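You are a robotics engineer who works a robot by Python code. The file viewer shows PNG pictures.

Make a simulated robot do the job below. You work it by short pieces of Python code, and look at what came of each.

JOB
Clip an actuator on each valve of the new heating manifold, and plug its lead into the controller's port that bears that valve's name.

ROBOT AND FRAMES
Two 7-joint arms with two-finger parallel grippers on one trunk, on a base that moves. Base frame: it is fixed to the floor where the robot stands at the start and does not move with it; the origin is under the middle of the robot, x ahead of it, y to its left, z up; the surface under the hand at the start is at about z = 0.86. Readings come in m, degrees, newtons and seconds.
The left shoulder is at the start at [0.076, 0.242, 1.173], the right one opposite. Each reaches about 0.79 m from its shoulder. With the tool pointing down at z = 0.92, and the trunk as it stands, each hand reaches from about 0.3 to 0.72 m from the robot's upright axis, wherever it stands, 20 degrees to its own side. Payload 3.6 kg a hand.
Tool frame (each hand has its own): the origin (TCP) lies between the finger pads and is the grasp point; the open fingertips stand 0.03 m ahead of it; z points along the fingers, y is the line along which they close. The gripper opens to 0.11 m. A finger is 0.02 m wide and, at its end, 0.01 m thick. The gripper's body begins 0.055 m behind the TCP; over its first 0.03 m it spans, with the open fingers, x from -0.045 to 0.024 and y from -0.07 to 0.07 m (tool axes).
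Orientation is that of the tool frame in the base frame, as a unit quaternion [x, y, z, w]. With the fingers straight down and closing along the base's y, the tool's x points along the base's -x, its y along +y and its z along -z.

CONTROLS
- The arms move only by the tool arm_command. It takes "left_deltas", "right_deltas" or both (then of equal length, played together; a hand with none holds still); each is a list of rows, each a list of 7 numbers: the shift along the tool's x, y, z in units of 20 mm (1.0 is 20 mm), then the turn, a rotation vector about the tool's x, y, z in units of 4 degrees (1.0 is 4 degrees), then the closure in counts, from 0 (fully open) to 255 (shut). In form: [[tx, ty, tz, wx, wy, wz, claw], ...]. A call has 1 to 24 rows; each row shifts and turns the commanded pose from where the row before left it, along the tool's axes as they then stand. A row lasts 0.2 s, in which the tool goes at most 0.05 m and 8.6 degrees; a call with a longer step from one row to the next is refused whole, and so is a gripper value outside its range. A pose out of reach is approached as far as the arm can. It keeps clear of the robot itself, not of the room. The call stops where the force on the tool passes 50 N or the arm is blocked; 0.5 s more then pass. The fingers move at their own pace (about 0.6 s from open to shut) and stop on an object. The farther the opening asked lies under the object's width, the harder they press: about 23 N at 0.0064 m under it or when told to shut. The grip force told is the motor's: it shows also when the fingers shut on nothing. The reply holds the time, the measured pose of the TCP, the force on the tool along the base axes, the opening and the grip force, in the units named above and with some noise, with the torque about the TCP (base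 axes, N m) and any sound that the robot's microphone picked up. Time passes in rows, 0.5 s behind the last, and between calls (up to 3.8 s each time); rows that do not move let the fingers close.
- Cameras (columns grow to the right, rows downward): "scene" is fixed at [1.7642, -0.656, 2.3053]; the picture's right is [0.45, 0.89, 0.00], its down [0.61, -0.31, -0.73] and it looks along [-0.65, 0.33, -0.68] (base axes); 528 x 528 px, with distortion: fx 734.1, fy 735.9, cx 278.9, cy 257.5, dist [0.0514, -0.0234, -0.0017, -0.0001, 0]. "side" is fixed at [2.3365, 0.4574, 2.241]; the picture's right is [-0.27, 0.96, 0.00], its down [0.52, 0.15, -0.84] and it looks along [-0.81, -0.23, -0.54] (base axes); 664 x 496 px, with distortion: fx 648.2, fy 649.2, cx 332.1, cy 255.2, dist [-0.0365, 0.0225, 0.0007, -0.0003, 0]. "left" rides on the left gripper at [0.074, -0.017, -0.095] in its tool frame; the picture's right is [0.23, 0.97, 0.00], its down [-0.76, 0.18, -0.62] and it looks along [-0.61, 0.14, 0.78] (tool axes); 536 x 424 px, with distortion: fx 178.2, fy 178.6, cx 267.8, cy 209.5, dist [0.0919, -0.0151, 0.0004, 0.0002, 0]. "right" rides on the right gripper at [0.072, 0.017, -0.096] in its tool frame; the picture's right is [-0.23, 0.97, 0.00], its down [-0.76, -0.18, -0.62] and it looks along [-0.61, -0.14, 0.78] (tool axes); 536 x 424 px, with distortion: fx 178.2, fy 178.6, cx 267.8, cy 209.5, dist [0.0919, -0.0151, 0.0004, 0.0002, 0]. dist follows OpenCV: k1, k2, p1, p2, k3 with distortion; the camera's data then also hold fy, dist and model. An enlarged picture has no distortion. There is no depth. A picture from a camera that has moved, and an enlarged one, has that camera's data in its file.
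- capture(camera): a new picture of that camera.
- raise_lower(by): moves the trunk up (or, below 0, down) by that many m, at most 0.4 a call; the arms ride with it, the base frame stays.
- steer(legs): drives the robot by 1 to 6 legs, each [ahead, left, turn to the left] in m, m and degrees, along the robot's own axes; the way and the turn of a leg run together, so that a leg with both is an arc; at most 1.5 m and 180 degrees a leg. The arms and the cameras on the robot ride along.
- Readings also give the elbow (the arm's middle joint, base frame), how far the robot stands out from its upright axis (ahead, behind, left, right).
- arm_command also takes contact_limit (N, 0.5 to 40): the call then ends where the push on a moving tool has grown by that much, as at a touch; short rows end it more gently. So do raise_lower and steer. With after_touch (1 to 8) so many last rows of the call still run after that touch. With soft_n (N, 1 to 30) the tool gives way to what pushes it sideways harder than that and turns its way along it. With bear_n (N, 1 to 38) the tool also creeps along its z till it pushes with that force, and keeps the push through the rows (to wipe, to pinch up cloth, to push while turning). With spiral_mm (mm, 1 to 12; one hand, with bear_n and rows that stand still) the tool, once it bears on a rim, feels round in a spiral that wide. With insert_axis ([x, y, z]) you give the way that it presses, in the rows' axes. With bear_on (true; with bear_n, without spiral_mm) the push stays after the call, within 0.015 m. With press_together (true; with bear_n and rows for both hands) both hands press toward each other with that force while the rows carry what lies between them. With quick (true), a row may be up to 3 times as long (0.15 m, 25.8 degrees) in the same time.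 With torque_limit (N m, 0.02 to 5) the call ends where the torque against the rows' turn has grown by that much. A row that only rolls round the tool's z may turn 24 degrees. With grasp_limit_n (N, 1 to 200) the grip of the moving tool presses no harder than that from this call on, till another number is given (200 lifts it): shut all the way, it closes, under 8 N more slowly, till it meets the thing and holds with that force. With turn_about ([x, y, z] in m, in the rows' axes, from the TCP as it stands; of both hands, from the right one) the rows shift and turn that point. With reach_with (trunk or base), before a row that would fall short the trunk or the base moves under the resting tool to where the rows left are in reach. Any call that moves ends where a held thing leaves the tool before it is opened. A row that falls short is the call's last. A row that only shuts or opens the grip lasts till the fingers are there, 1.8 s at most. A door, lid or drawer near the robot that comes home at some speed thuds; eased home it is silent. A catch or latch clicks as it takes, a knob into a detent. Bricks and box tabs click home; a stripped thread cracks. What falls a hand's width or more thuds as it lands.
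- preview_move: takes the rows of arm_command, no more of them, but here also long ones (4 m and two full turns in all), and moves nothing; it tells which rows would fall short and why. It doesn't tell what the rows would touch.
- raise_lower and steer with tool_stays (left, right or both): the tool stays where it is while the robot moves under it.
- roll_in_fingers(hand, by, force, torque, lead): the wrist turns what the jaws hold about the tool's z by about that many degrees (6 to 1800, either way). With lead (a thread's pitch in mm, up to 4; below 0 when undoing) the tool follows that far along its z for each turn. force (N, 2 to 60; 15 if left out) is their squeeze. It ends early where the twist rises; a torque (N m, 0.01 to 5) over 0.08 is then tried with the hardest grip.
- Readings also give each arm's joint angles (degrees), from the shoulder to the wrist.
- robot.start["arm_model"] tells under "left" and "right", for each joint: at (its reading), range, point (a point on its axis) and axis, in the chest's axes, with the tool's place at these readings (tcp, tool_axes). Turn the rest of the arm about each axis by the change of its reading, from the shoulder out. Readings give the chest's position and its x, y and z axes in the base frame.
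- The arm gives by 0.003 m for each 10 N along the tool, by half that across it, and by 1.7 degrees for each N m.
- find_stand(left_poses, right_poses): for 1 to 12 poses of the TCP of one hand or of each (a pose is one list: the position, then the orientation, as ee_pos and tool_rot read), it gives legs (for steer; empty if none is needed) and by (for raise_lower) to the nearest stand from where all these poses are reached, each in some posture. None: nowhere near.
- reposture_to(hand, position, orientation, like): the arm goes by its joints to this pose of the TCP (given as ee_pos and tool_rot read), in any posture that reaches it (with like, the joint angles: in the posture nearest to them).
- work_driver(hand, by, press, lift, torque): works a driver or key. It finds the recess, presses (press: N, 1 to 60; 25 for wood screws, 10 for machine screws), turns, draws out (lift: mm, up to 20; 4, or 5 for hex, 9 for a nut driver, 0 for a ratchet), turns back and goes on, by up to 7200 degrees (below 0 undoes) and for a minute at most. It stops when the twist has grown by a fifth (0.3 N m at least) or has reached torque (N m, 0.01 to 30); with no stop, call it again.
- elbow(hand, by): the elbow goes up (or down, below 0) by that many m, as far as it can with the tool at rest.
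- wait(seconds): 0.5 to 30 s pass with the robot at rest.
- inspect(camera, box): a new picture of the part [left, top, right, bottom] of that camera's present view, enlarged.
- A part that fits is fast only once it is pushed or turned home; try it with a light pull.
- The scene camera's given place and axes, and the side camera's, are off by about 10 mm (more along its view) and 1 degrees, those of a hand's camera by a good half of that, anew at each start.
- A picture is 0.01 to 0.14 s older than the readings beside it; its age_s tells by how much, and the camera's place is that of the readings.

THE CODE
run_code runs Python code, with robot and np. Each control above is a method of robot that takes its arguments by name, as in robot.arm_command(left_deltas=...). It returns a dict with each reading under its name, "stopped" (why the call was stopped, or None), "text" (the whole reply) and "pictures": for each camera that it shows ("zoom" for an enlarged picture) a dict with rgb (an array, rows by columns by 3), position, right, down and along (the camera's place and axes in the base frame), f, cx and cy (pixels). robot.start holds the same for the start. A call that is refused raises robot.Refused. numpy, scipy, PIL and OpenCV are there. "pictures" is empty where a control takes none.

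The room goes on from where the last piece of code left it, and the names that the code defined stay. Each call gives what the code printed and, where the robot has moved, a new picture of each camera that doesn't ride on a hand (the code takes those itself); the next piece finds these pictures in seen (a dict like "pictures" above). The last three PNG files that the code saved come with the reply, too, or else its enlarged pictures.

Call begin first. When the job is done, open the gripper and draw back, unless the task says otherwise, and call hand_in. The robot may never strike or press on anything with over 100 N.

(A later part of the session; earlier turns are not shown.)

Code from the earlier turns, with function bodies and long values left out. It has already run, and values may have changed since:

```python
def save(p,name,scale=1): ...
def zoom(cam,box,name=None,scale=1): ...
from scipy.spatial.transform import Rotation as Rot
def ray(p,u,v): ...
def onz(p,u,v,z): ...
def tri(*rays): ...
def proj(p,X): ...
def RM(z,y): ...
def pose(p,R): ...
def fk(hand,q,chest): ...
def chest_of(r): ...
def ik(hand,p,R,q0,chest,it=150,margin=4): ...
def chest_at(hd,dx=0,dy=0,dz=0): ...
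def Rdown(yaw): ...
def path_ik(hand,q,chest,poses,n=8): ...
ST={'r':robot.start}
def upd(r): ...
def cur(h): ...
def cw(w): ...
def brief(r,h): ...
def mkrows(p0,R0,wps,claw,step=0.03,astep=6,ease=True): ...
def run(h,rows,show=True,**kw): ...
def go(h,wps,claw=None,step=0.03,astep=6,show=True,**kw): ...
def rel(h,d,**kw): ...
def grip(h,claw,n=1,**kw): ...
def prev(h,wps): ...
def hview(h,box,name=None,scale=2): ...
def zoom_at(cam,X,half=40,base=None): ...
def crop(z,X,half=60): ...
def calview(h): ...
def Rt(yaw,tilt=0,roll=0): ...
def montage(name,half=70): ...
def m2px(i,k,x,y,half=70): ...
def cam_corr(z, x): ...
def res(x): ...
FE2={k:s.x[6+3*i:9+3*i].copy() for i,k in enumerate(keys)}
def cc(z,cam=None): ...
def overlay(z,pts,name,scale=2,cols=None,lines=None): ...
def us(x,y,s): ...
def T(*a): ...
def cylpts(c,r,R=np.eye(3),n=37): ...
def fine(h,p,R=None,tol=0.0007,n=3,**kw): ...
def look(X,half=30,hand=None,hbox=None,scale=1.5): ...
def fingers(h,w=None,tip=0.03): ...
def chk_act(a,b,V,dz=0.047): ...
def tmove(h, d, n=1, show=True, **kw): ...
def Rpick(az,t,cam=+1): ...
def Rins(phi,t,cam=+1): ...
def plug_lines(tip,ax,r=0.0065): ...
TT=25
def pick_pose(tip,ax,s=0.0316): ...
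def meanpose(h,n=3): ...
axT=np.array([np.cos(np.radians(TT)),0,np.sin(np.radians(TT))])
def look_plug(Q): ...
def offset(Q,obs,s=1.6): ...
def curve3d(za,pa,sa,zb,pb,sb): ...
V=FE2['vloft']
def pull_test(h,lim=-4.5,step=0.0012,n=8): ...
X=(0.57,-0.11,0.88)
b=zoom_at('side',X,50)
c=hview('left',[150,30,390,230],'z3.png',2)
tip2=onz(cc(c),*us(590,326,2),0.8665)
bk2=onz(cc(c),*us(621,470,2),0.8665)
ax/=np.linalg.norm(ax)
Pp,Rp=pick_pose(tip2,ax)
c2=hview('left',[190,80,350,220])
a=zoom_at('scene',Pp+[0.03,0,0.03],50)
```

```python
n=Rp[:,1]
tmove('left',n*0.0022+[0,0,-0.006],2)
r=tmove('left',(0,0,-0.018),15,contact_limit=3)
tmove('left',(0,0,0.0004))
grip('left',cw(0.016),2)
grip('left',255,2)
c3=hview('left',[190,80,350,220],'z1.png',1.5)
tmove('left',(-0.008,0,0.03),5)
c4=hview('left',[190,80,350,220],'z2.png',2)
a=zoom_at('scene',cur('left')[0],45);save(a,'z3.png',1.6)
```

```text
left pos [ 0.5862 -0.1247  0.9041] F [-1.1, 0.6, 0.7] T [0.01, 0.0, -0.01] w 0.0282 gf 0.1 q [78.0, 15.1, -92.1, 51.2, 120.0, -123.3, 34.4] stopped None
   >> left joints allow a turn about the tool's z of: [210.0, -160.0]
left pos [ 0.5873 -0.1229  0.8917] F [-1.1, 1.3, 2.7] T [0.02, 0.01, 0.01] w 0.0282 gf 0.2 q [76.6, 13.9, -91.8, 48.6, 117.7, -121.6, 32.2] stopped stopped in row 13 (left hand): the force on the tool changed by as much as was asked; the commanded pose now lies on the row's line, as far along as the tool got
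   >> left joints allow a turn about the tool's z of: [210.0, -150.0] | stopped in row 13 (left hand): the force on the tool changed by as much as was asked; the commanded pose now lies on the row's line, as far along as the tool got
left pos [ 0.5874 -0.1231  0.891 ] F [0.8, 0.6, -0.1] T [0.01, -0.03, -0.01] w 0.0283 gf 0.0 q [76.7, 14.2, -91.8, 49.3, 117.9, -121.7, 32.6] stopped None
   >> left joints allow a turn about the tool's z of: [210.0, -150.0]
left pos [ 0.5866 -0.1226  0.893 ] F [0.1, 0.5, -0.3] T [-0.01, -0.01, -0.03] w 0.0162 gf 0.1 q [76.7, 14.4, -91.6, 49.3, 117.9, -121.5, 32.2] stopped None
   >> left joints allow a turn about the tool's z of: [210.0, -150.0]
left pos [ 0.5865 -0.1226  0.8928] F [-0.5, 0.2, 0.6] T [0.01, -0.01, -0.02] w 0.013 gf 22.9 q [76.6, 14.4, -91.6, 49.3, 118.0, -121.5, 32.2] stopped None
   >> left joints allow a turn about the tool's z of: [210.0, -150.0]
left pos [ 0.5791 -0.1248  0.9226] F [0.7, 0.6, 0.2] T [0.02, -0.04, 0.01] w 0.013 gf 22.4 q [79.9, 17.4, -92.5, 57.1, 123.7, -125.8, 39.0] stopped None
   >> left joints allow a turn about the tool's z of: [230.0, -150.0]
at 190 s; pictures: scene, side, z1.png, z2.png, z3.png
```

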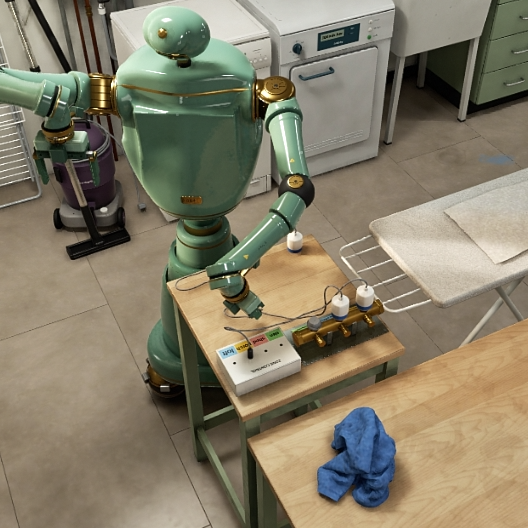

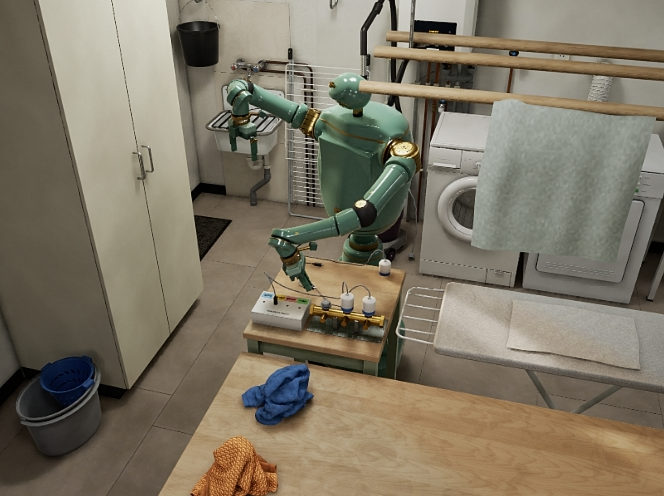

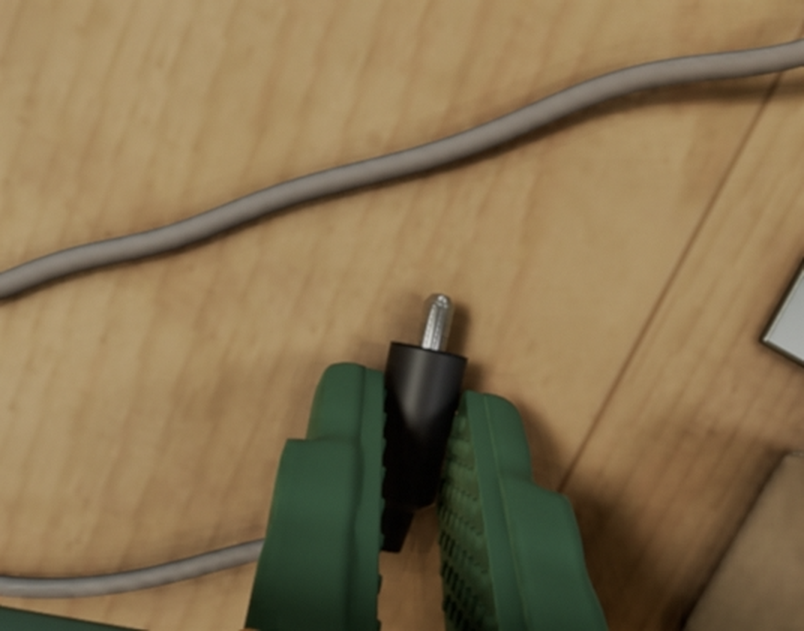

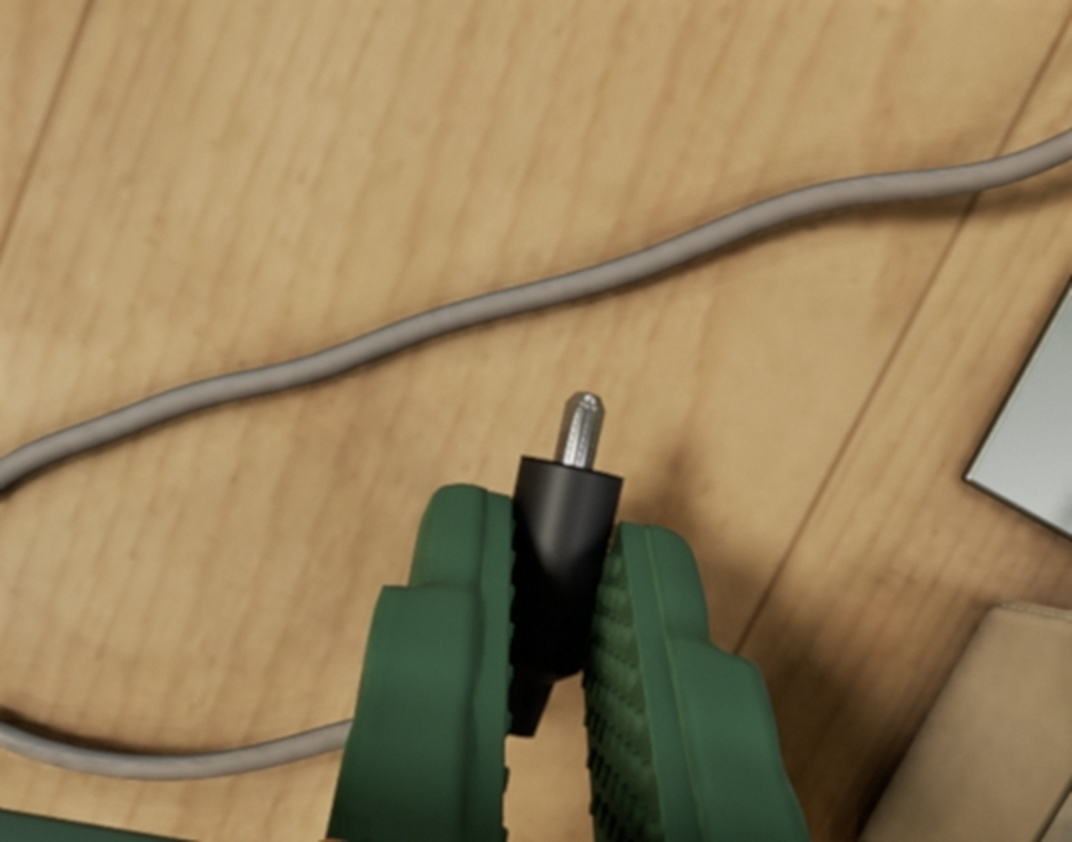

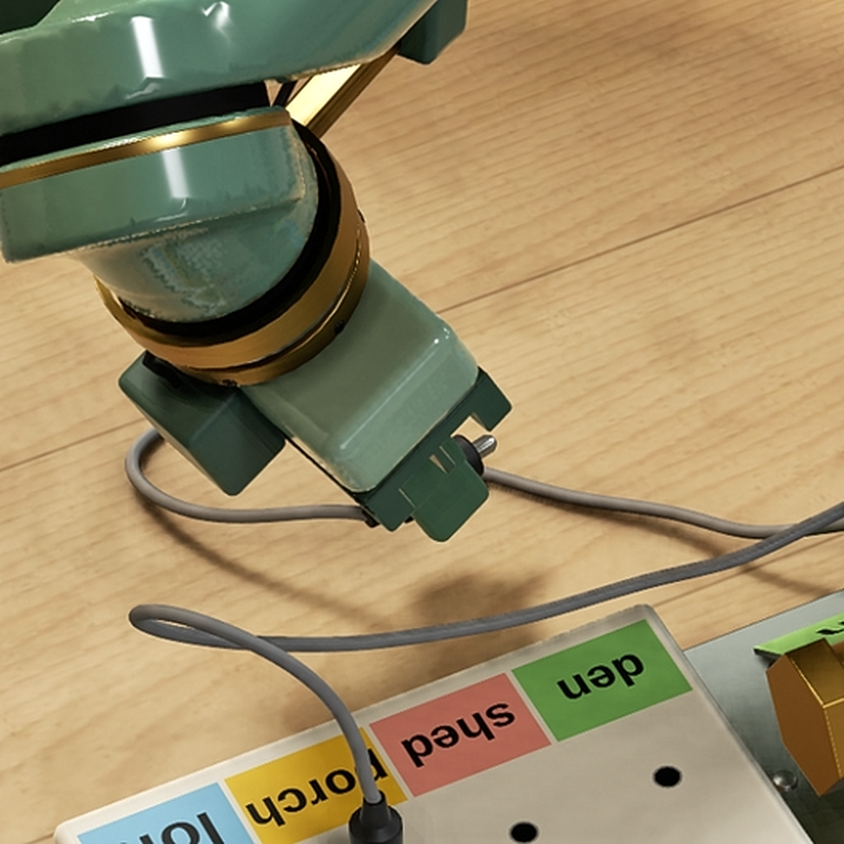

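```python
tipT=np.array([0.0221,0,0.0396])-axT*0.0011
Ri=Rins(-12,TT,+1); Q=FE2['ploft']; Pi=Q-Ri@tipT
def slerp(Ra,Rb,s): return Ra@Rot.from_rotvec(Rot.from_matrix(Ra.T@Rb).as_rotvec()*s).as_matrix()
W=[(np.array([0.555,-0.14,0.98]),Rp),(np.array([0.56,-0.19,1.0]),slerp(Rp,Ri,0.5)),(np.array([0.59,-0.255,0.99]),Ri),(Pi+[0,-0.04,0.022],Ri),(Pi+[0,0,0.008],Ri),(Pi-[0,0,0.012],Ri)]
prev('left',W)
for (q,e,el) in path_ik('left',ST['r']['left_joint angles'],chest_of(ST['r']),W,n=12): print('    ',q.round(0),round(e,4),el.round(2))
go('left',W[:3],step=0.012,astep=4)
a=zoom('scene',[160,220,400,400],'z1.png',1.8); b=zoom('side',[230,220,410,345],'z2.png',1.5)
```

```text
every row is in reach
     [  88.   18.  -96.   66.  136. -132.   51.] 0.0001 [0.49 0.05 1.21]
     [  85.   29.  -91.   98.   88. -103.   87.] 0.0 [0.5  0.11 1.2 ]
     [  74.   17.  -95.   90.   39. -107.  136.] 0.0 [0.47 0.06 1.14]
     [  78.   12. -100.   65.   32.  -80.  125.] 0.0 [0.47 0.03 1.15]
     [  76.   19. -101.   74.   30.  -82.  128.] 0.0 [0.48 0.07 1.15]
     [  75.   18. -103.   70.   28.  -80.  130.] 0.0 [0.47 0.06 1.14]
left pos [ 0.59   -0.2532  0.9902] F [0.1, -0.4, 0.5] T [0.04, 0.01, 0.01] w 0.0128 gf 23.4 q [72.7, 17.7, -94.1, 90.8, 37.4, -108.1, 135.6] stopped None
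   >> left joints allow a turn about the tool's z of: [340.0, -100.0]
   err mm [0.  1.8 0.2] deg [-0.19 -0.35  0.06]
at 198 s; pictures: scene, side, z1.png, z2.png
```

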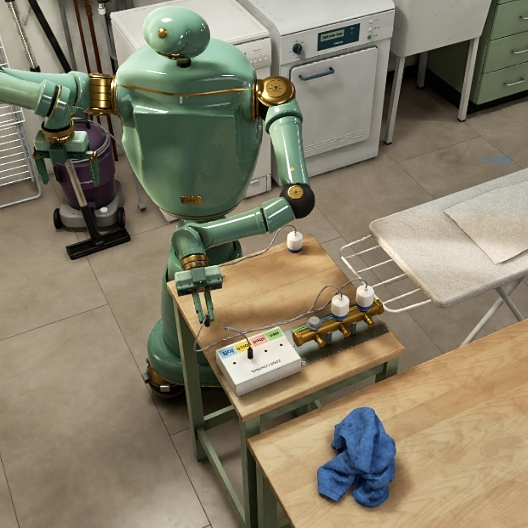

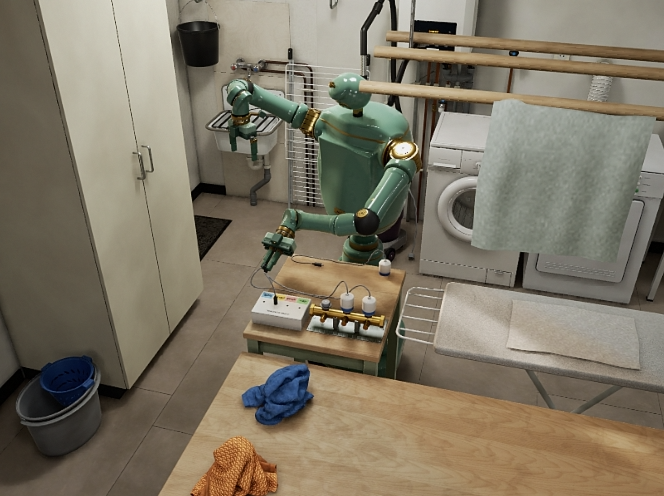

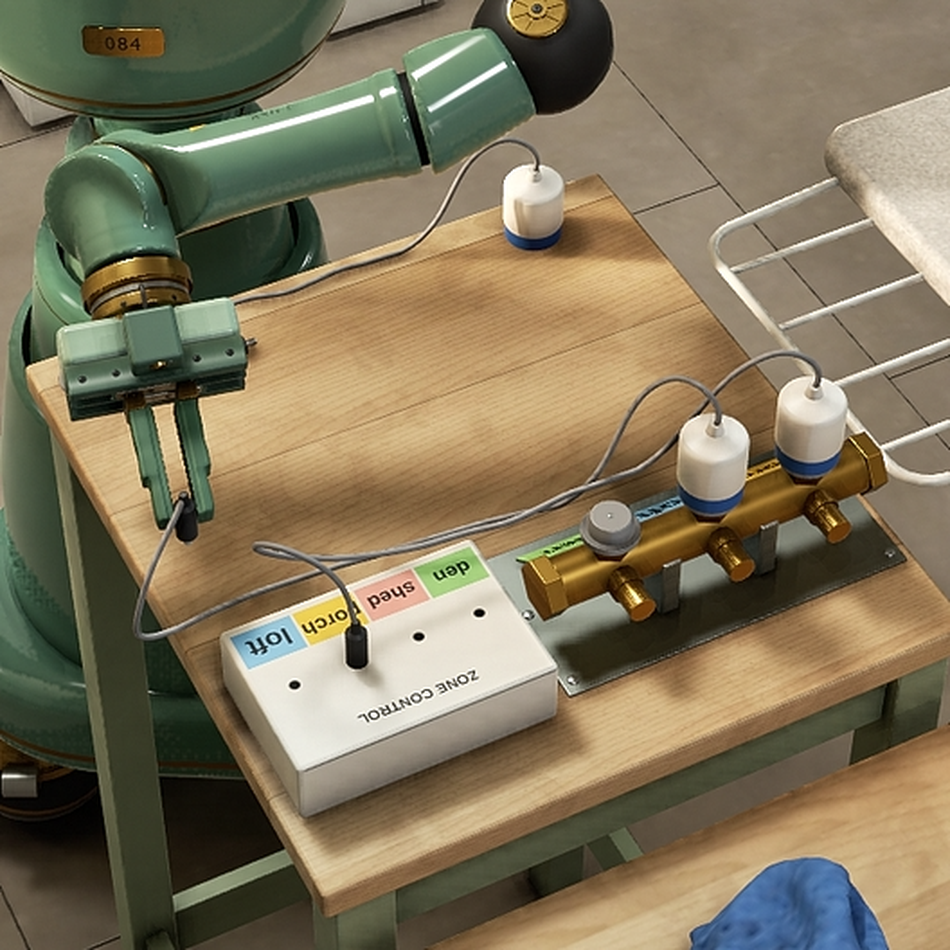

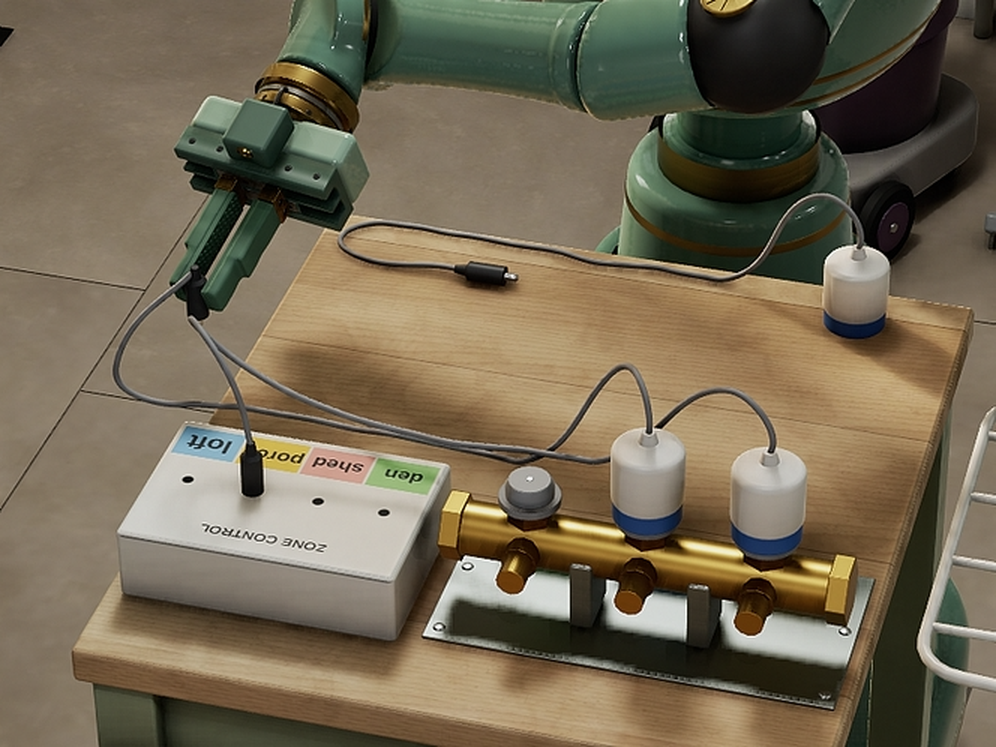

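```python
a['cam']='scene'; b['cam']='side'
for X,e in curve3d(a,[(170,530),(150,575),(138,620),(155,637),(200,618),(250,597),(300,578)],1.8,b,[(192,275),(150,310),(120,355),(120,380),(150,400),(220,408),(300,420),(400,435),(480,455),(520,458)],1.5): print(X,e[0])
go('left',[(Pi+[-0.04,-0.045,0.03],Ri),(Pi+[0,-0.04,0.022],Ri)],step=0.008,contact_limit=4)
X=Q+[0,0,0.02]
a=zoom_at('scene',X,42); b=zoom_at('side',X,36); save(a,'z1.png',1.8); save(b,'z2.png',1.5)
```

```text
[ 0.62   -0.275   0.9834] 0.0001
[ 0.6318 -0.2946  0.964 ] 0.0001
[ 0.6376 -0.3072  0.9347] 0.0
[ 0.633  -0.2962  0.9075] 0.0
[ 0.6273 -0.2636  0.9022] 0.0001
[ 0.6298 -0.23    0.9074] 0.0001
[ 0.7463 -0.2423  1.052 ] 0.0001
left pos [ 0.6829 -0.2697  0.9681] F [-0.8, -0.1, 0.3] T [-0.01, 0.01, -0.01] w 0.0128 gf 23.1 q [77.1, 12.8, -99.4, 65.4, 31.7, -80.3, 124.5] stopped None
   >> left joints allow a turn about the tool's z of: [320.0, -110.0]
   err mm [-0.6  0.5  0.2] deg [0.22 0.18 0.15]
at 202 s; pictures: scene, side, z1.png, z2.png
```

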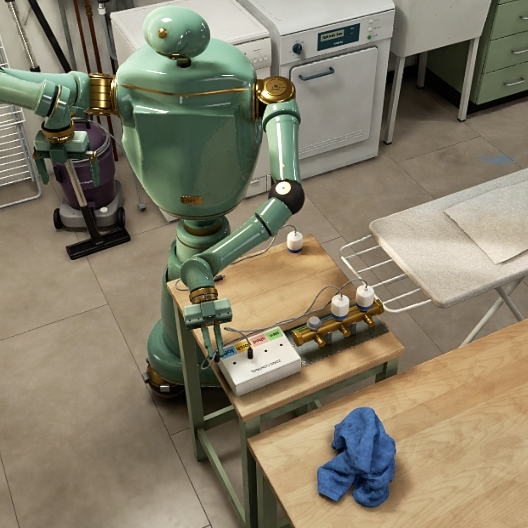

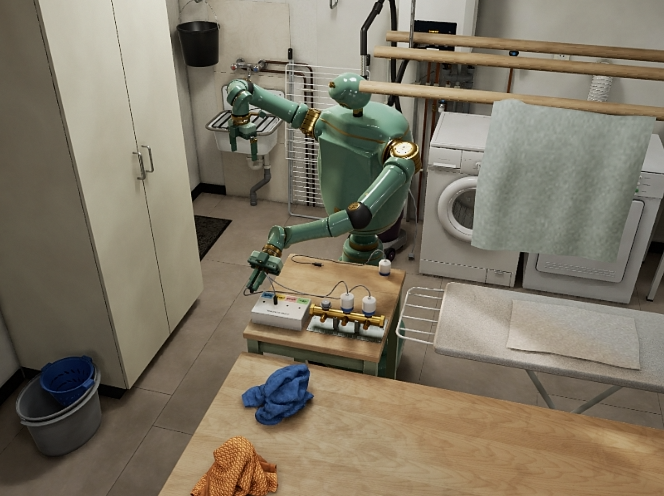

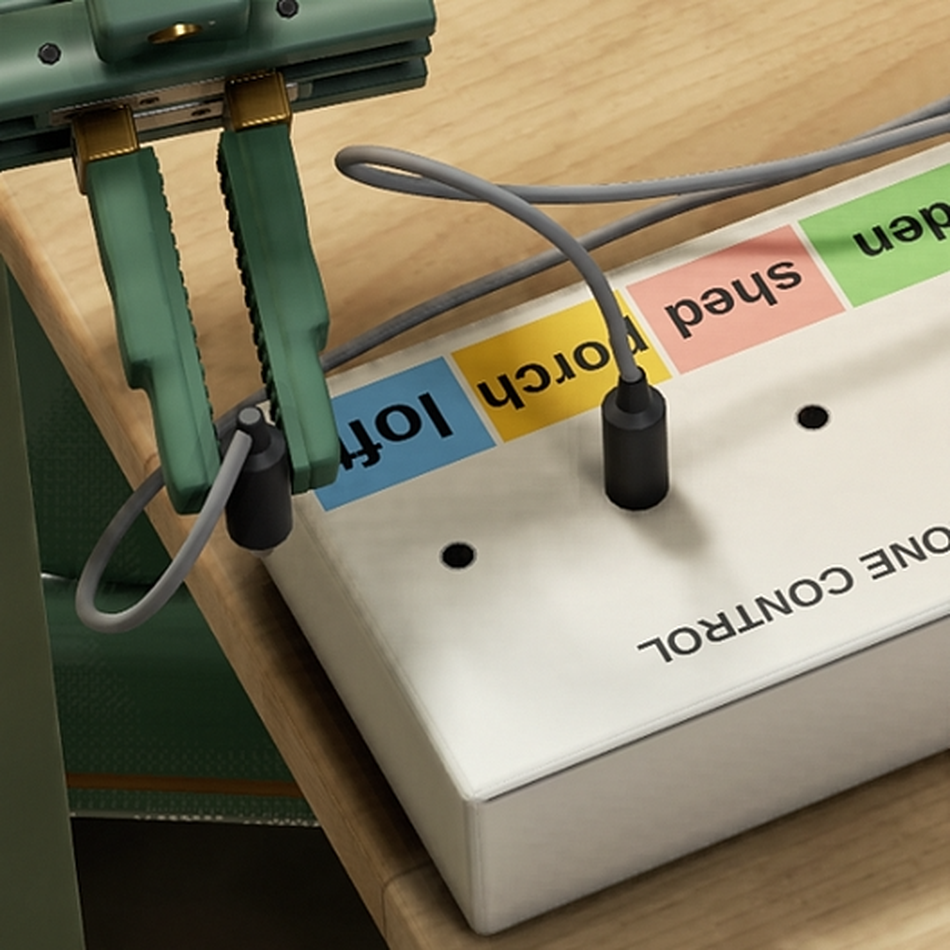

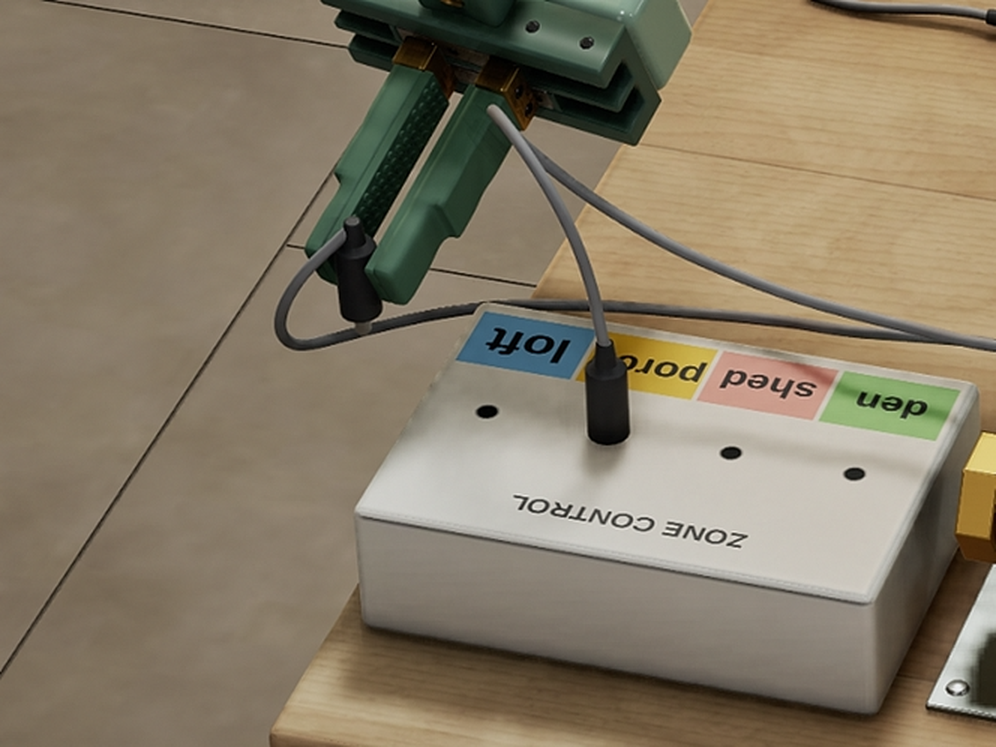

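```python
go('left',[(Pi+[0.001,0.001,0.012],Ri),(Pi+[0.001,0.001,0.006],Ri)],step=0.005,contact_limit=4)
a,b,c=look_plug(Q)
```

```text
left pos [ 0.6857 -0.2299  0.951 ] F [0.4, 0.3, -1.3] T [-0.03, -0.01, 0.01] w 0.0127 gf 22.9 q [75.7, 19.6, -100.8, 72.9, 29.2, -81.2, 127.6] stopped None
   >> left joints allow a turn about the tool's z of: [320.0, -120.0]
   err mm [ 1.2 -0.7 -0.9] deg [0.22 0.18 0.15]
tip-Q mm [2.1 0.5 5. ] axis [-0.0032  0.0038 -1.    ]
at 205 s; pictures: scene, side, z1.png, z2.png, z3.png
```

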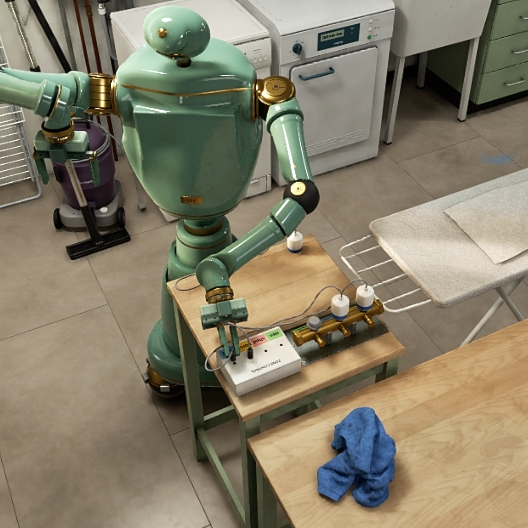

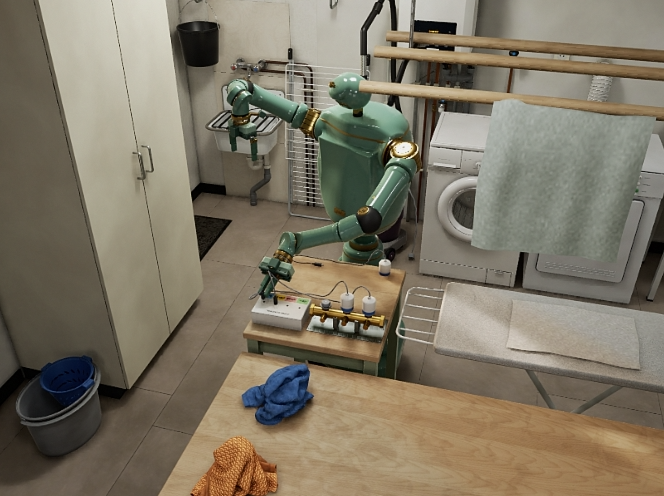

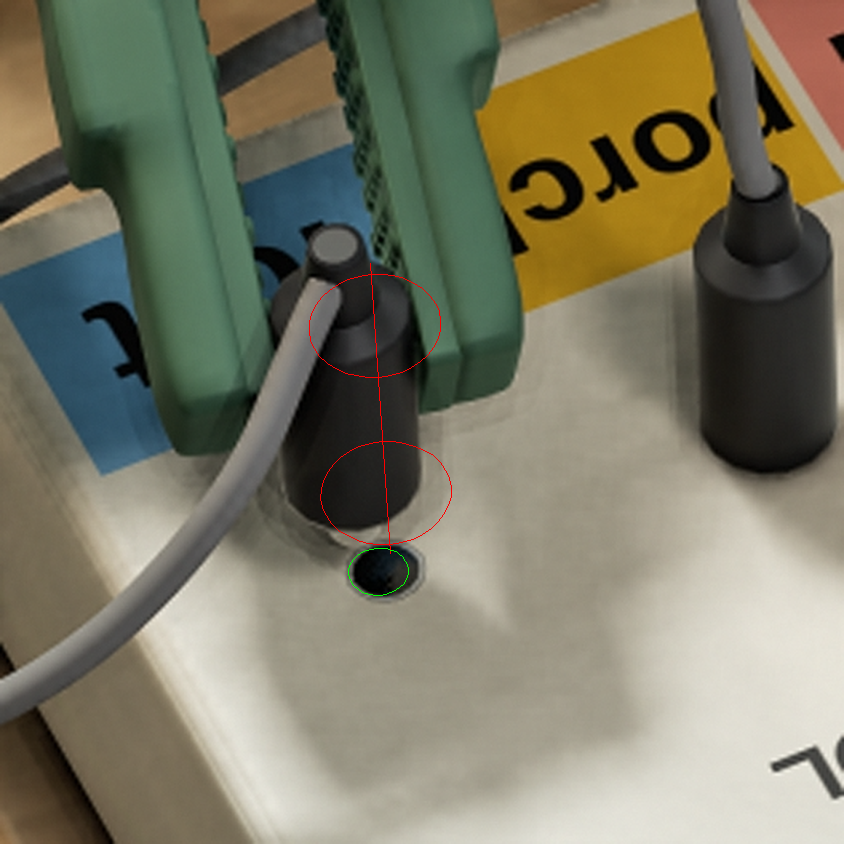

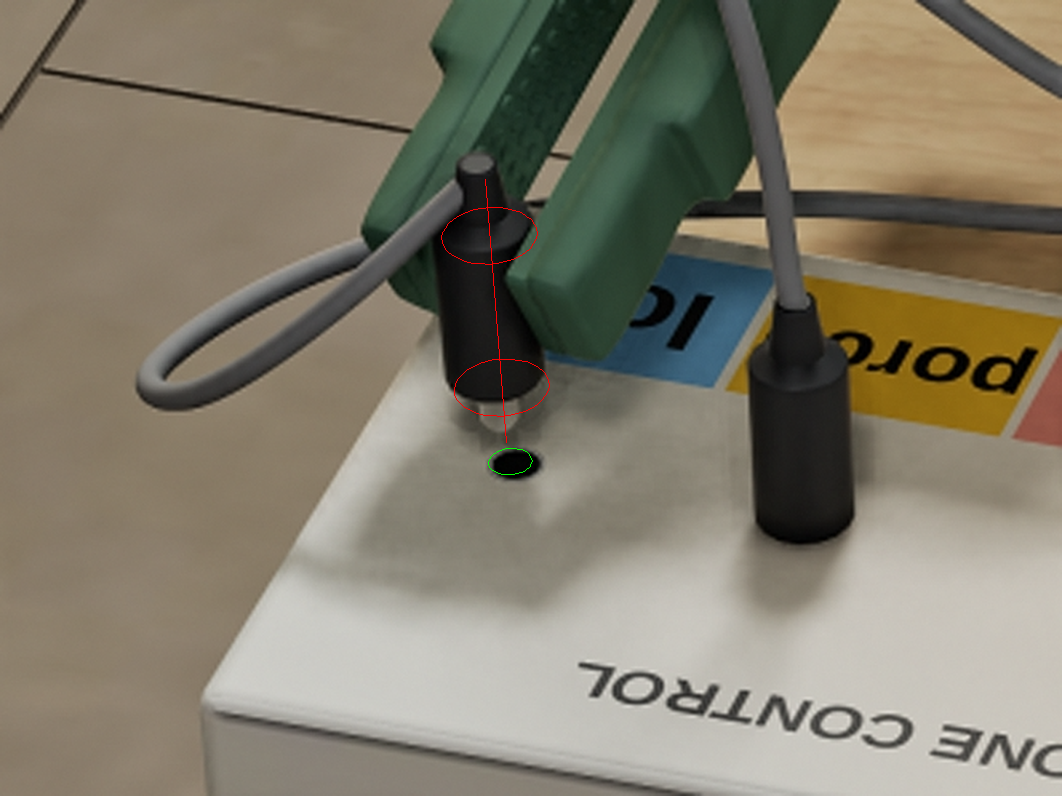

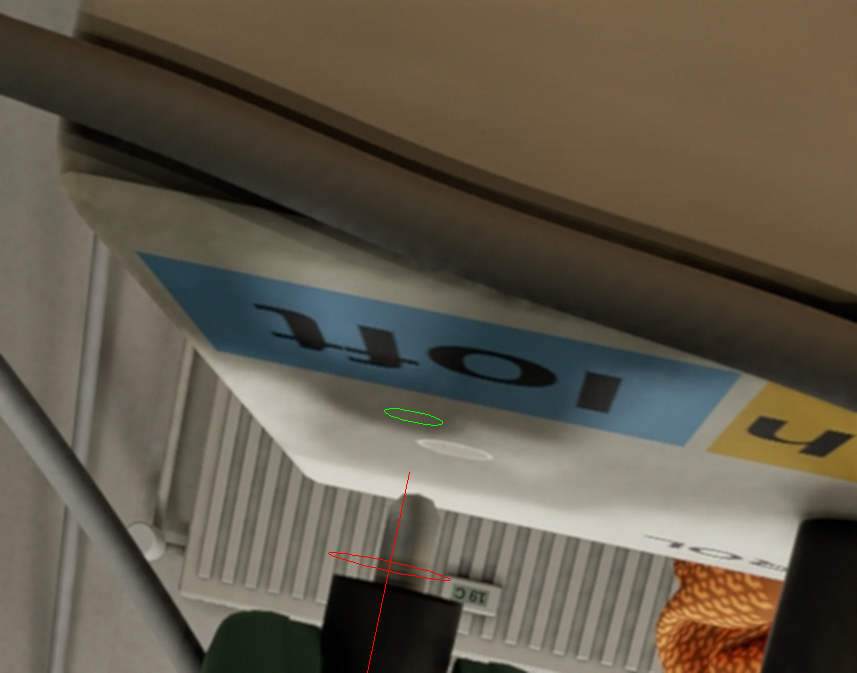

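```python
d=offset(Q,[(a,(358,538),(385,571)),(b,(500,430),(514,463)),(c,(414,494),(454,449))])
tmove('left',(-d[0],-d[1],-0.001),2)
a,b,c=look_plug(Q)
```

```text
offset mm [-1.08 -2.42  4.95] res [-0.15  0.26 -0.24 -0.41  0.55 -0.07]
left pos [ 0.688  -0.2268  0.9492] F [-0.5, 0.1, -0.3] T [0.01, 0.0, -0.01] w 0.0127 gf 23.1 q [75.6, 20.0, -100.8, 73.1, 28.9, -80.8, 127.7] stopped None
   >> left joints allow a turn about the tool's z of: [320.0, -120.0]
tip-Q mm [4.4 3.6 3.2] axis [-0.0032  0.0038 -1.    ]
at 205 s; pictures: scene, side, z1.png, z2.png, z3.png
```

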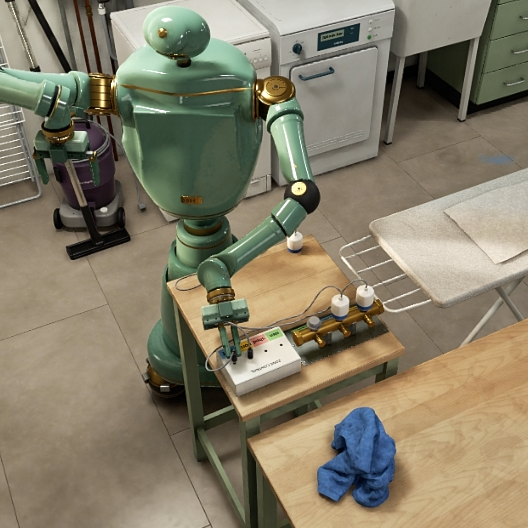

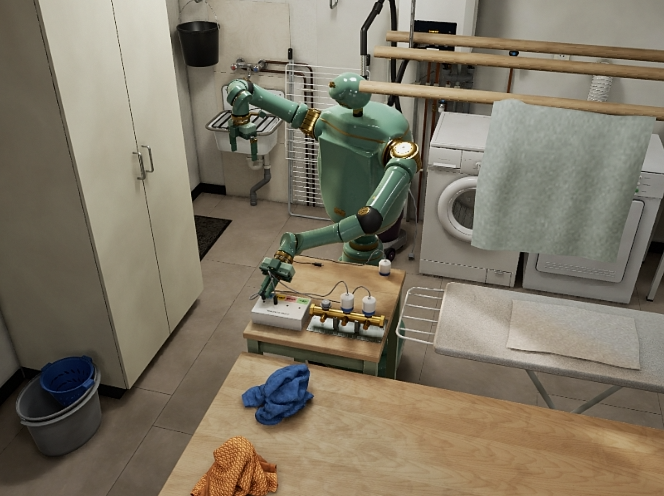

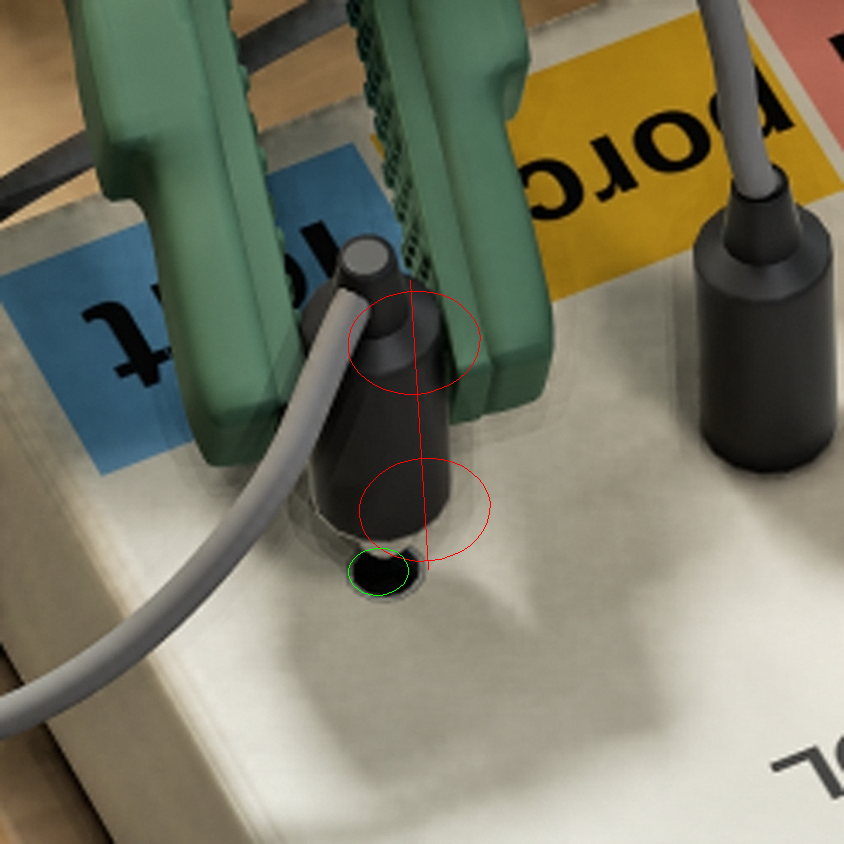

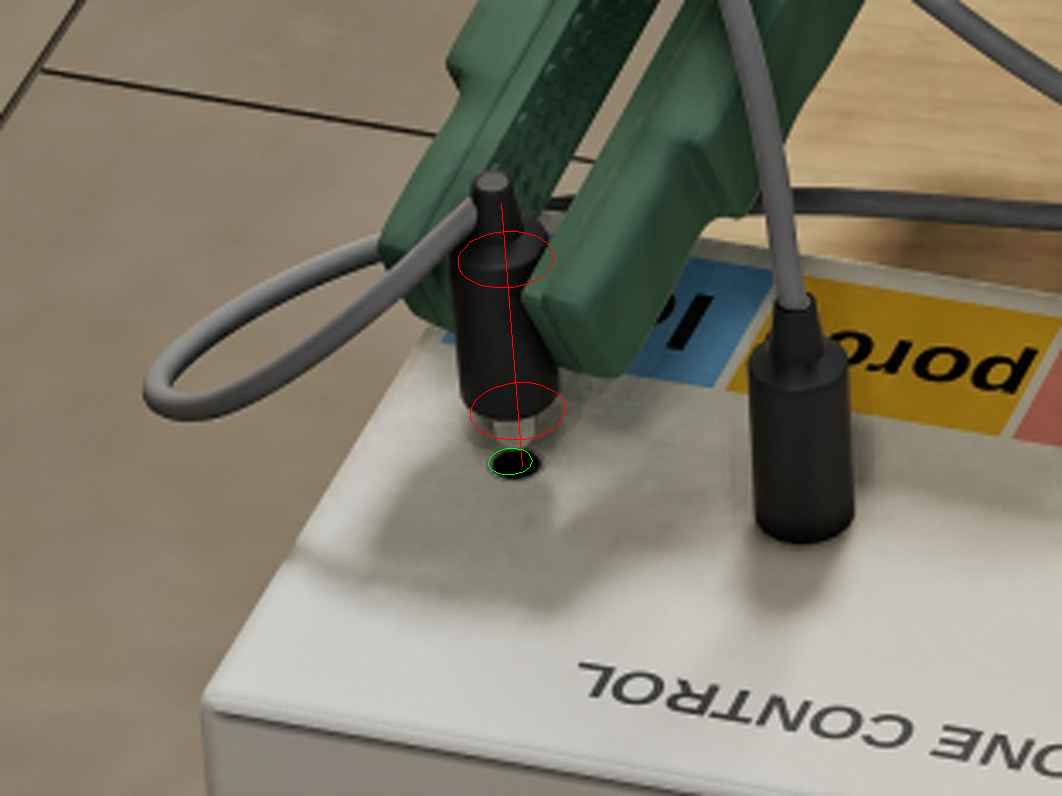

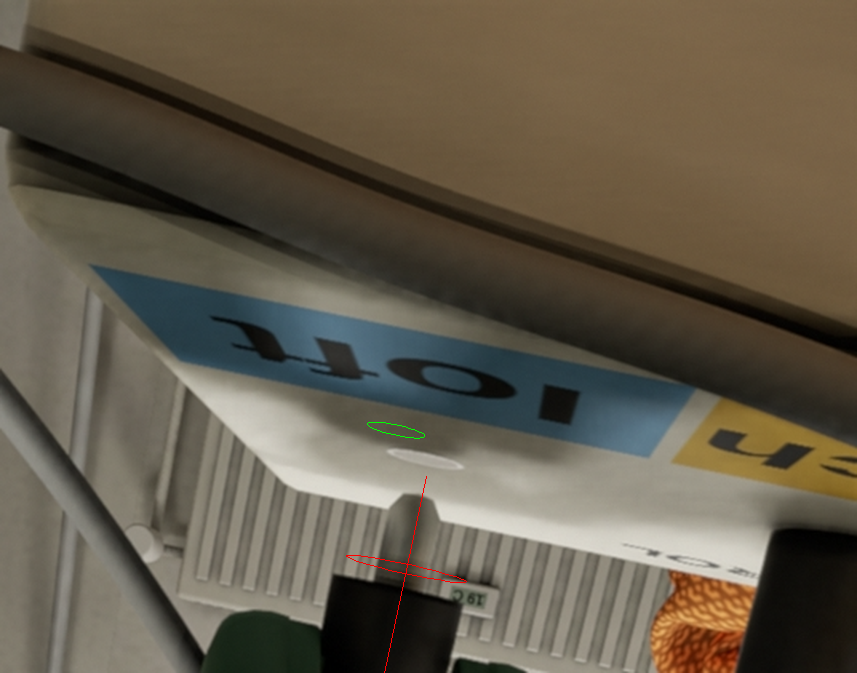

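```python
d=offset(Q,[(a,(387,550),(385,571)),(b,(515,447),(514,463)),(c,(414,494),(425,460))])
r=tmove('left',(-d[0],-d[1],-0.009),10,contact_limit=7)
c=hview('left',[235,80,325,170],'z1.png',1.4)
r=tmove('left',(0,0,-0.009),12,contact_limit=16)
a,b,c=look_plug(Q)
```

```text
offset mm [0.17 0.1  3.25] res [-0.17  0.12 -0.3  -0.26  0.54 -0.04]
left pos [ 0.6864 -0.2277  0.942 ] F [-0.9, 1.6, 6.2] T [0.04, -0.12, 0.04] w 0.0127 gf 23.4 q [74.6, 19.2, -101.0, 71.5, 27.2, -80.2, 128.4] stopped None
   >> left joints allow a turn about the tool's z of: [320.0, -110.0]
left pos [ 0.6866 -0.2271  0.9351] F [-1.0, 2.4, 9.9] T [0.03, -0.25, 0.07] w 0.0127 gf 22.9 q [73.8, 18.7, -101.1, 70.3, 26.0, -79.6, 128.8] stopped None
   >> left joints allow a turn about the tool's z of: [320.0, -110.0] | heard: snap
tip-Q mm [  3.6   3.3 -10.5] axis [ 0.0127  0.0011 -0.9999]
at 210 s; pictures: scene, side, z1.png, z2.png, z3.png
```

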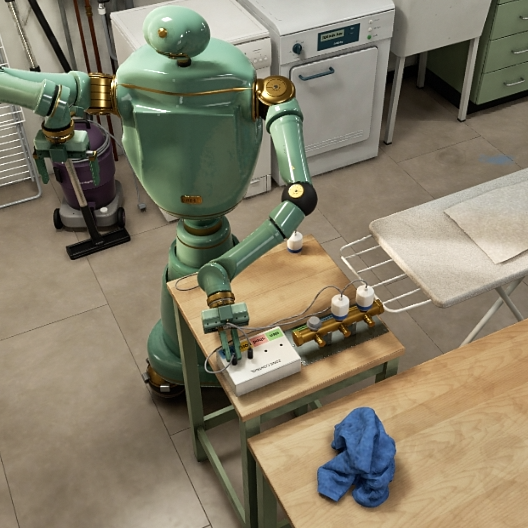

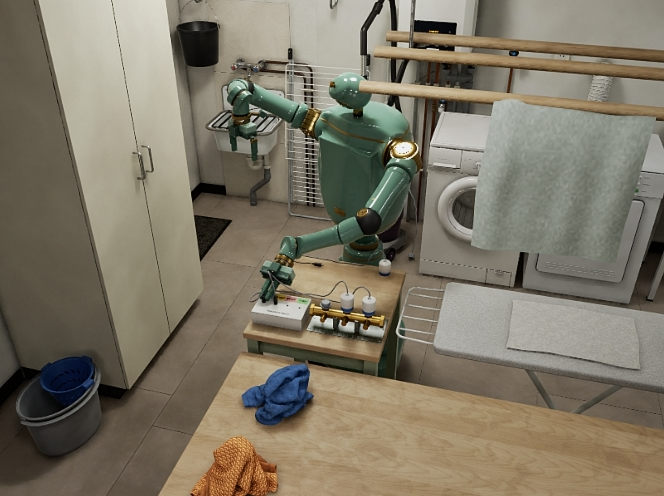

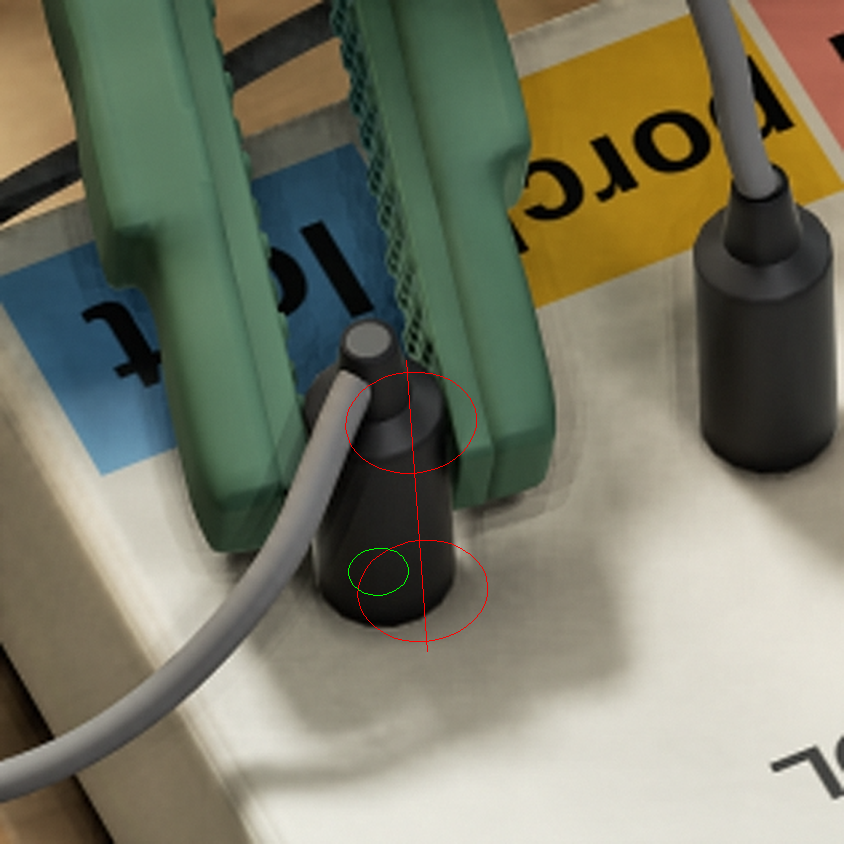

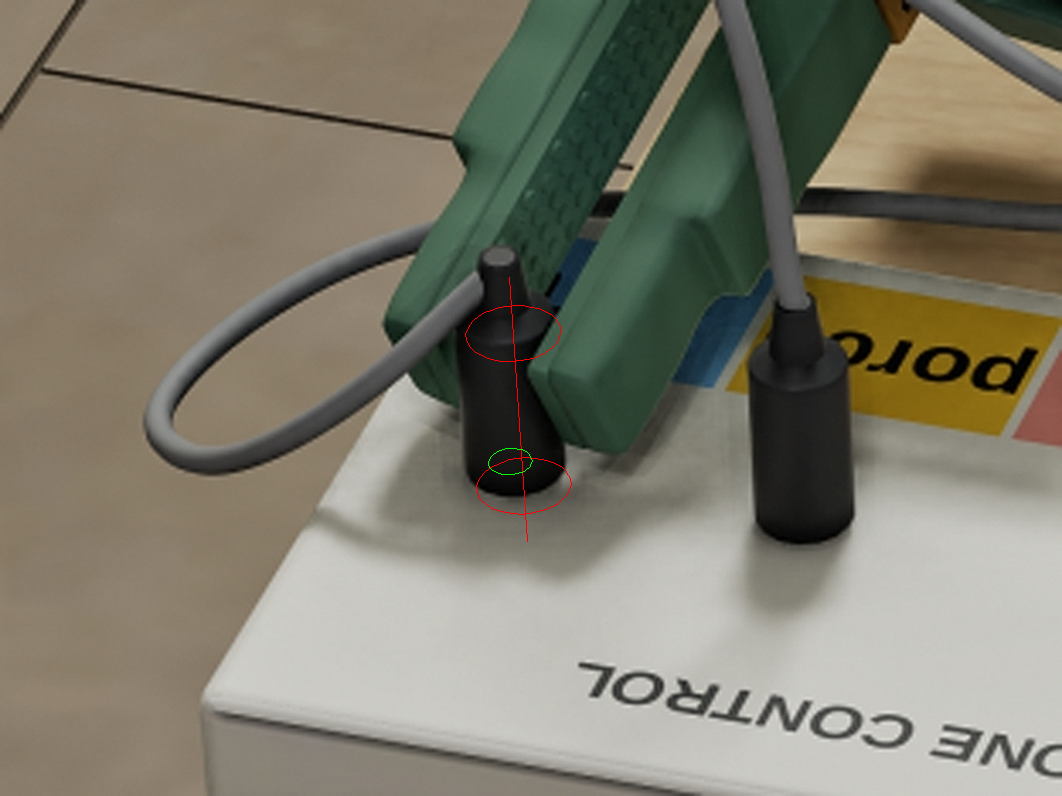

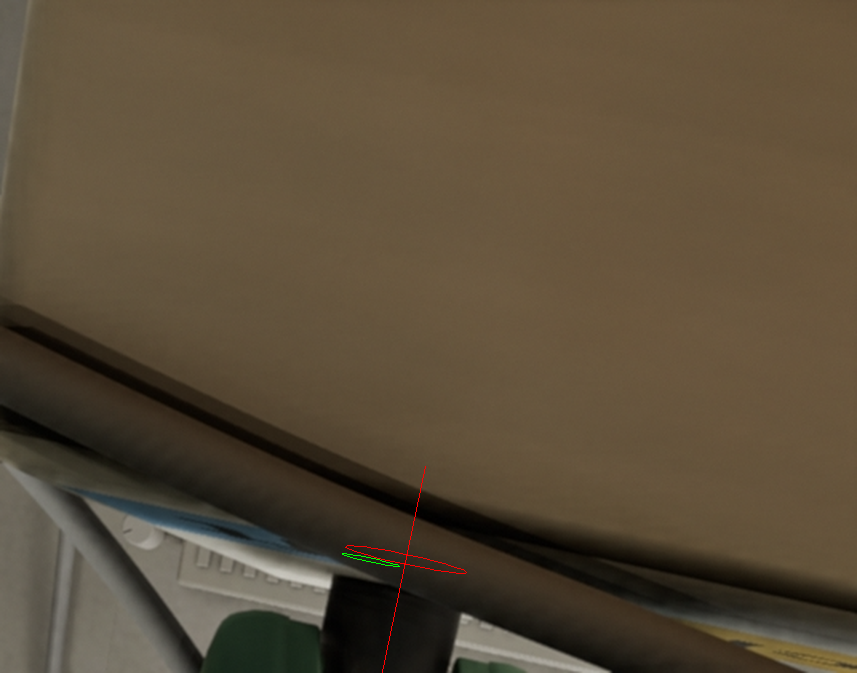

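```python
tmove('left',(0,0,0.003),3,show=False)
pull_test('left',-2.5)
tmove('left',(0,0,-0.002),2,show=False)
grip('left',cw(0.021),3)
R=cur('left')[1]
r=tmove('left',-R[:,2]*0.11+[0,-0.004,0],14,contact_limit=4)
a=zoom('scene',[180,250,340,400],'z1.png',1.8); b=zoom('side',[230,240,360,335],'z2.png',1.5)
```

```text
[-0.3, 1.5, 4.1] [0.6868, -0.2271, 0.9353] []
[0.4, 1.6, 0.9] [0.6869, -0.2271, 0.9354] []
[0.5, -0.2, -1.1] [0.687, -0.2271, 0.9354] []
[0.2, -0.3, -8.0] [0.6868, -0.2269, 0.9364] []
left pos [ 0.6863 -0.2278  0.9371] F [-0.9, -0.3, 0.2] T [-0.01, 0.02, -0.04] w 0.0205 gf 0.2 q [74.8, 19.1, -102.1, 71.2, 27.7, -79.7, 128.9] stopped None
   >> left joints allow a turn about the tool's z of: [320.0, -110.0]
left pos [ 0.5881 -0.2086  0.9832] F [0.4, 0.1, -0.3] T [0.0, 0.0, -0.02] w 0.0205 gf 0.1 q [71.6, 25.0, -95.1, 99.3, 37.1, -110.0, 137.5] stopped None
   >> left joints allow a turn about the tool's z of: [340.0, -110.0]
at 222 s; pictures: scene, side, z1.png, z2.png
```

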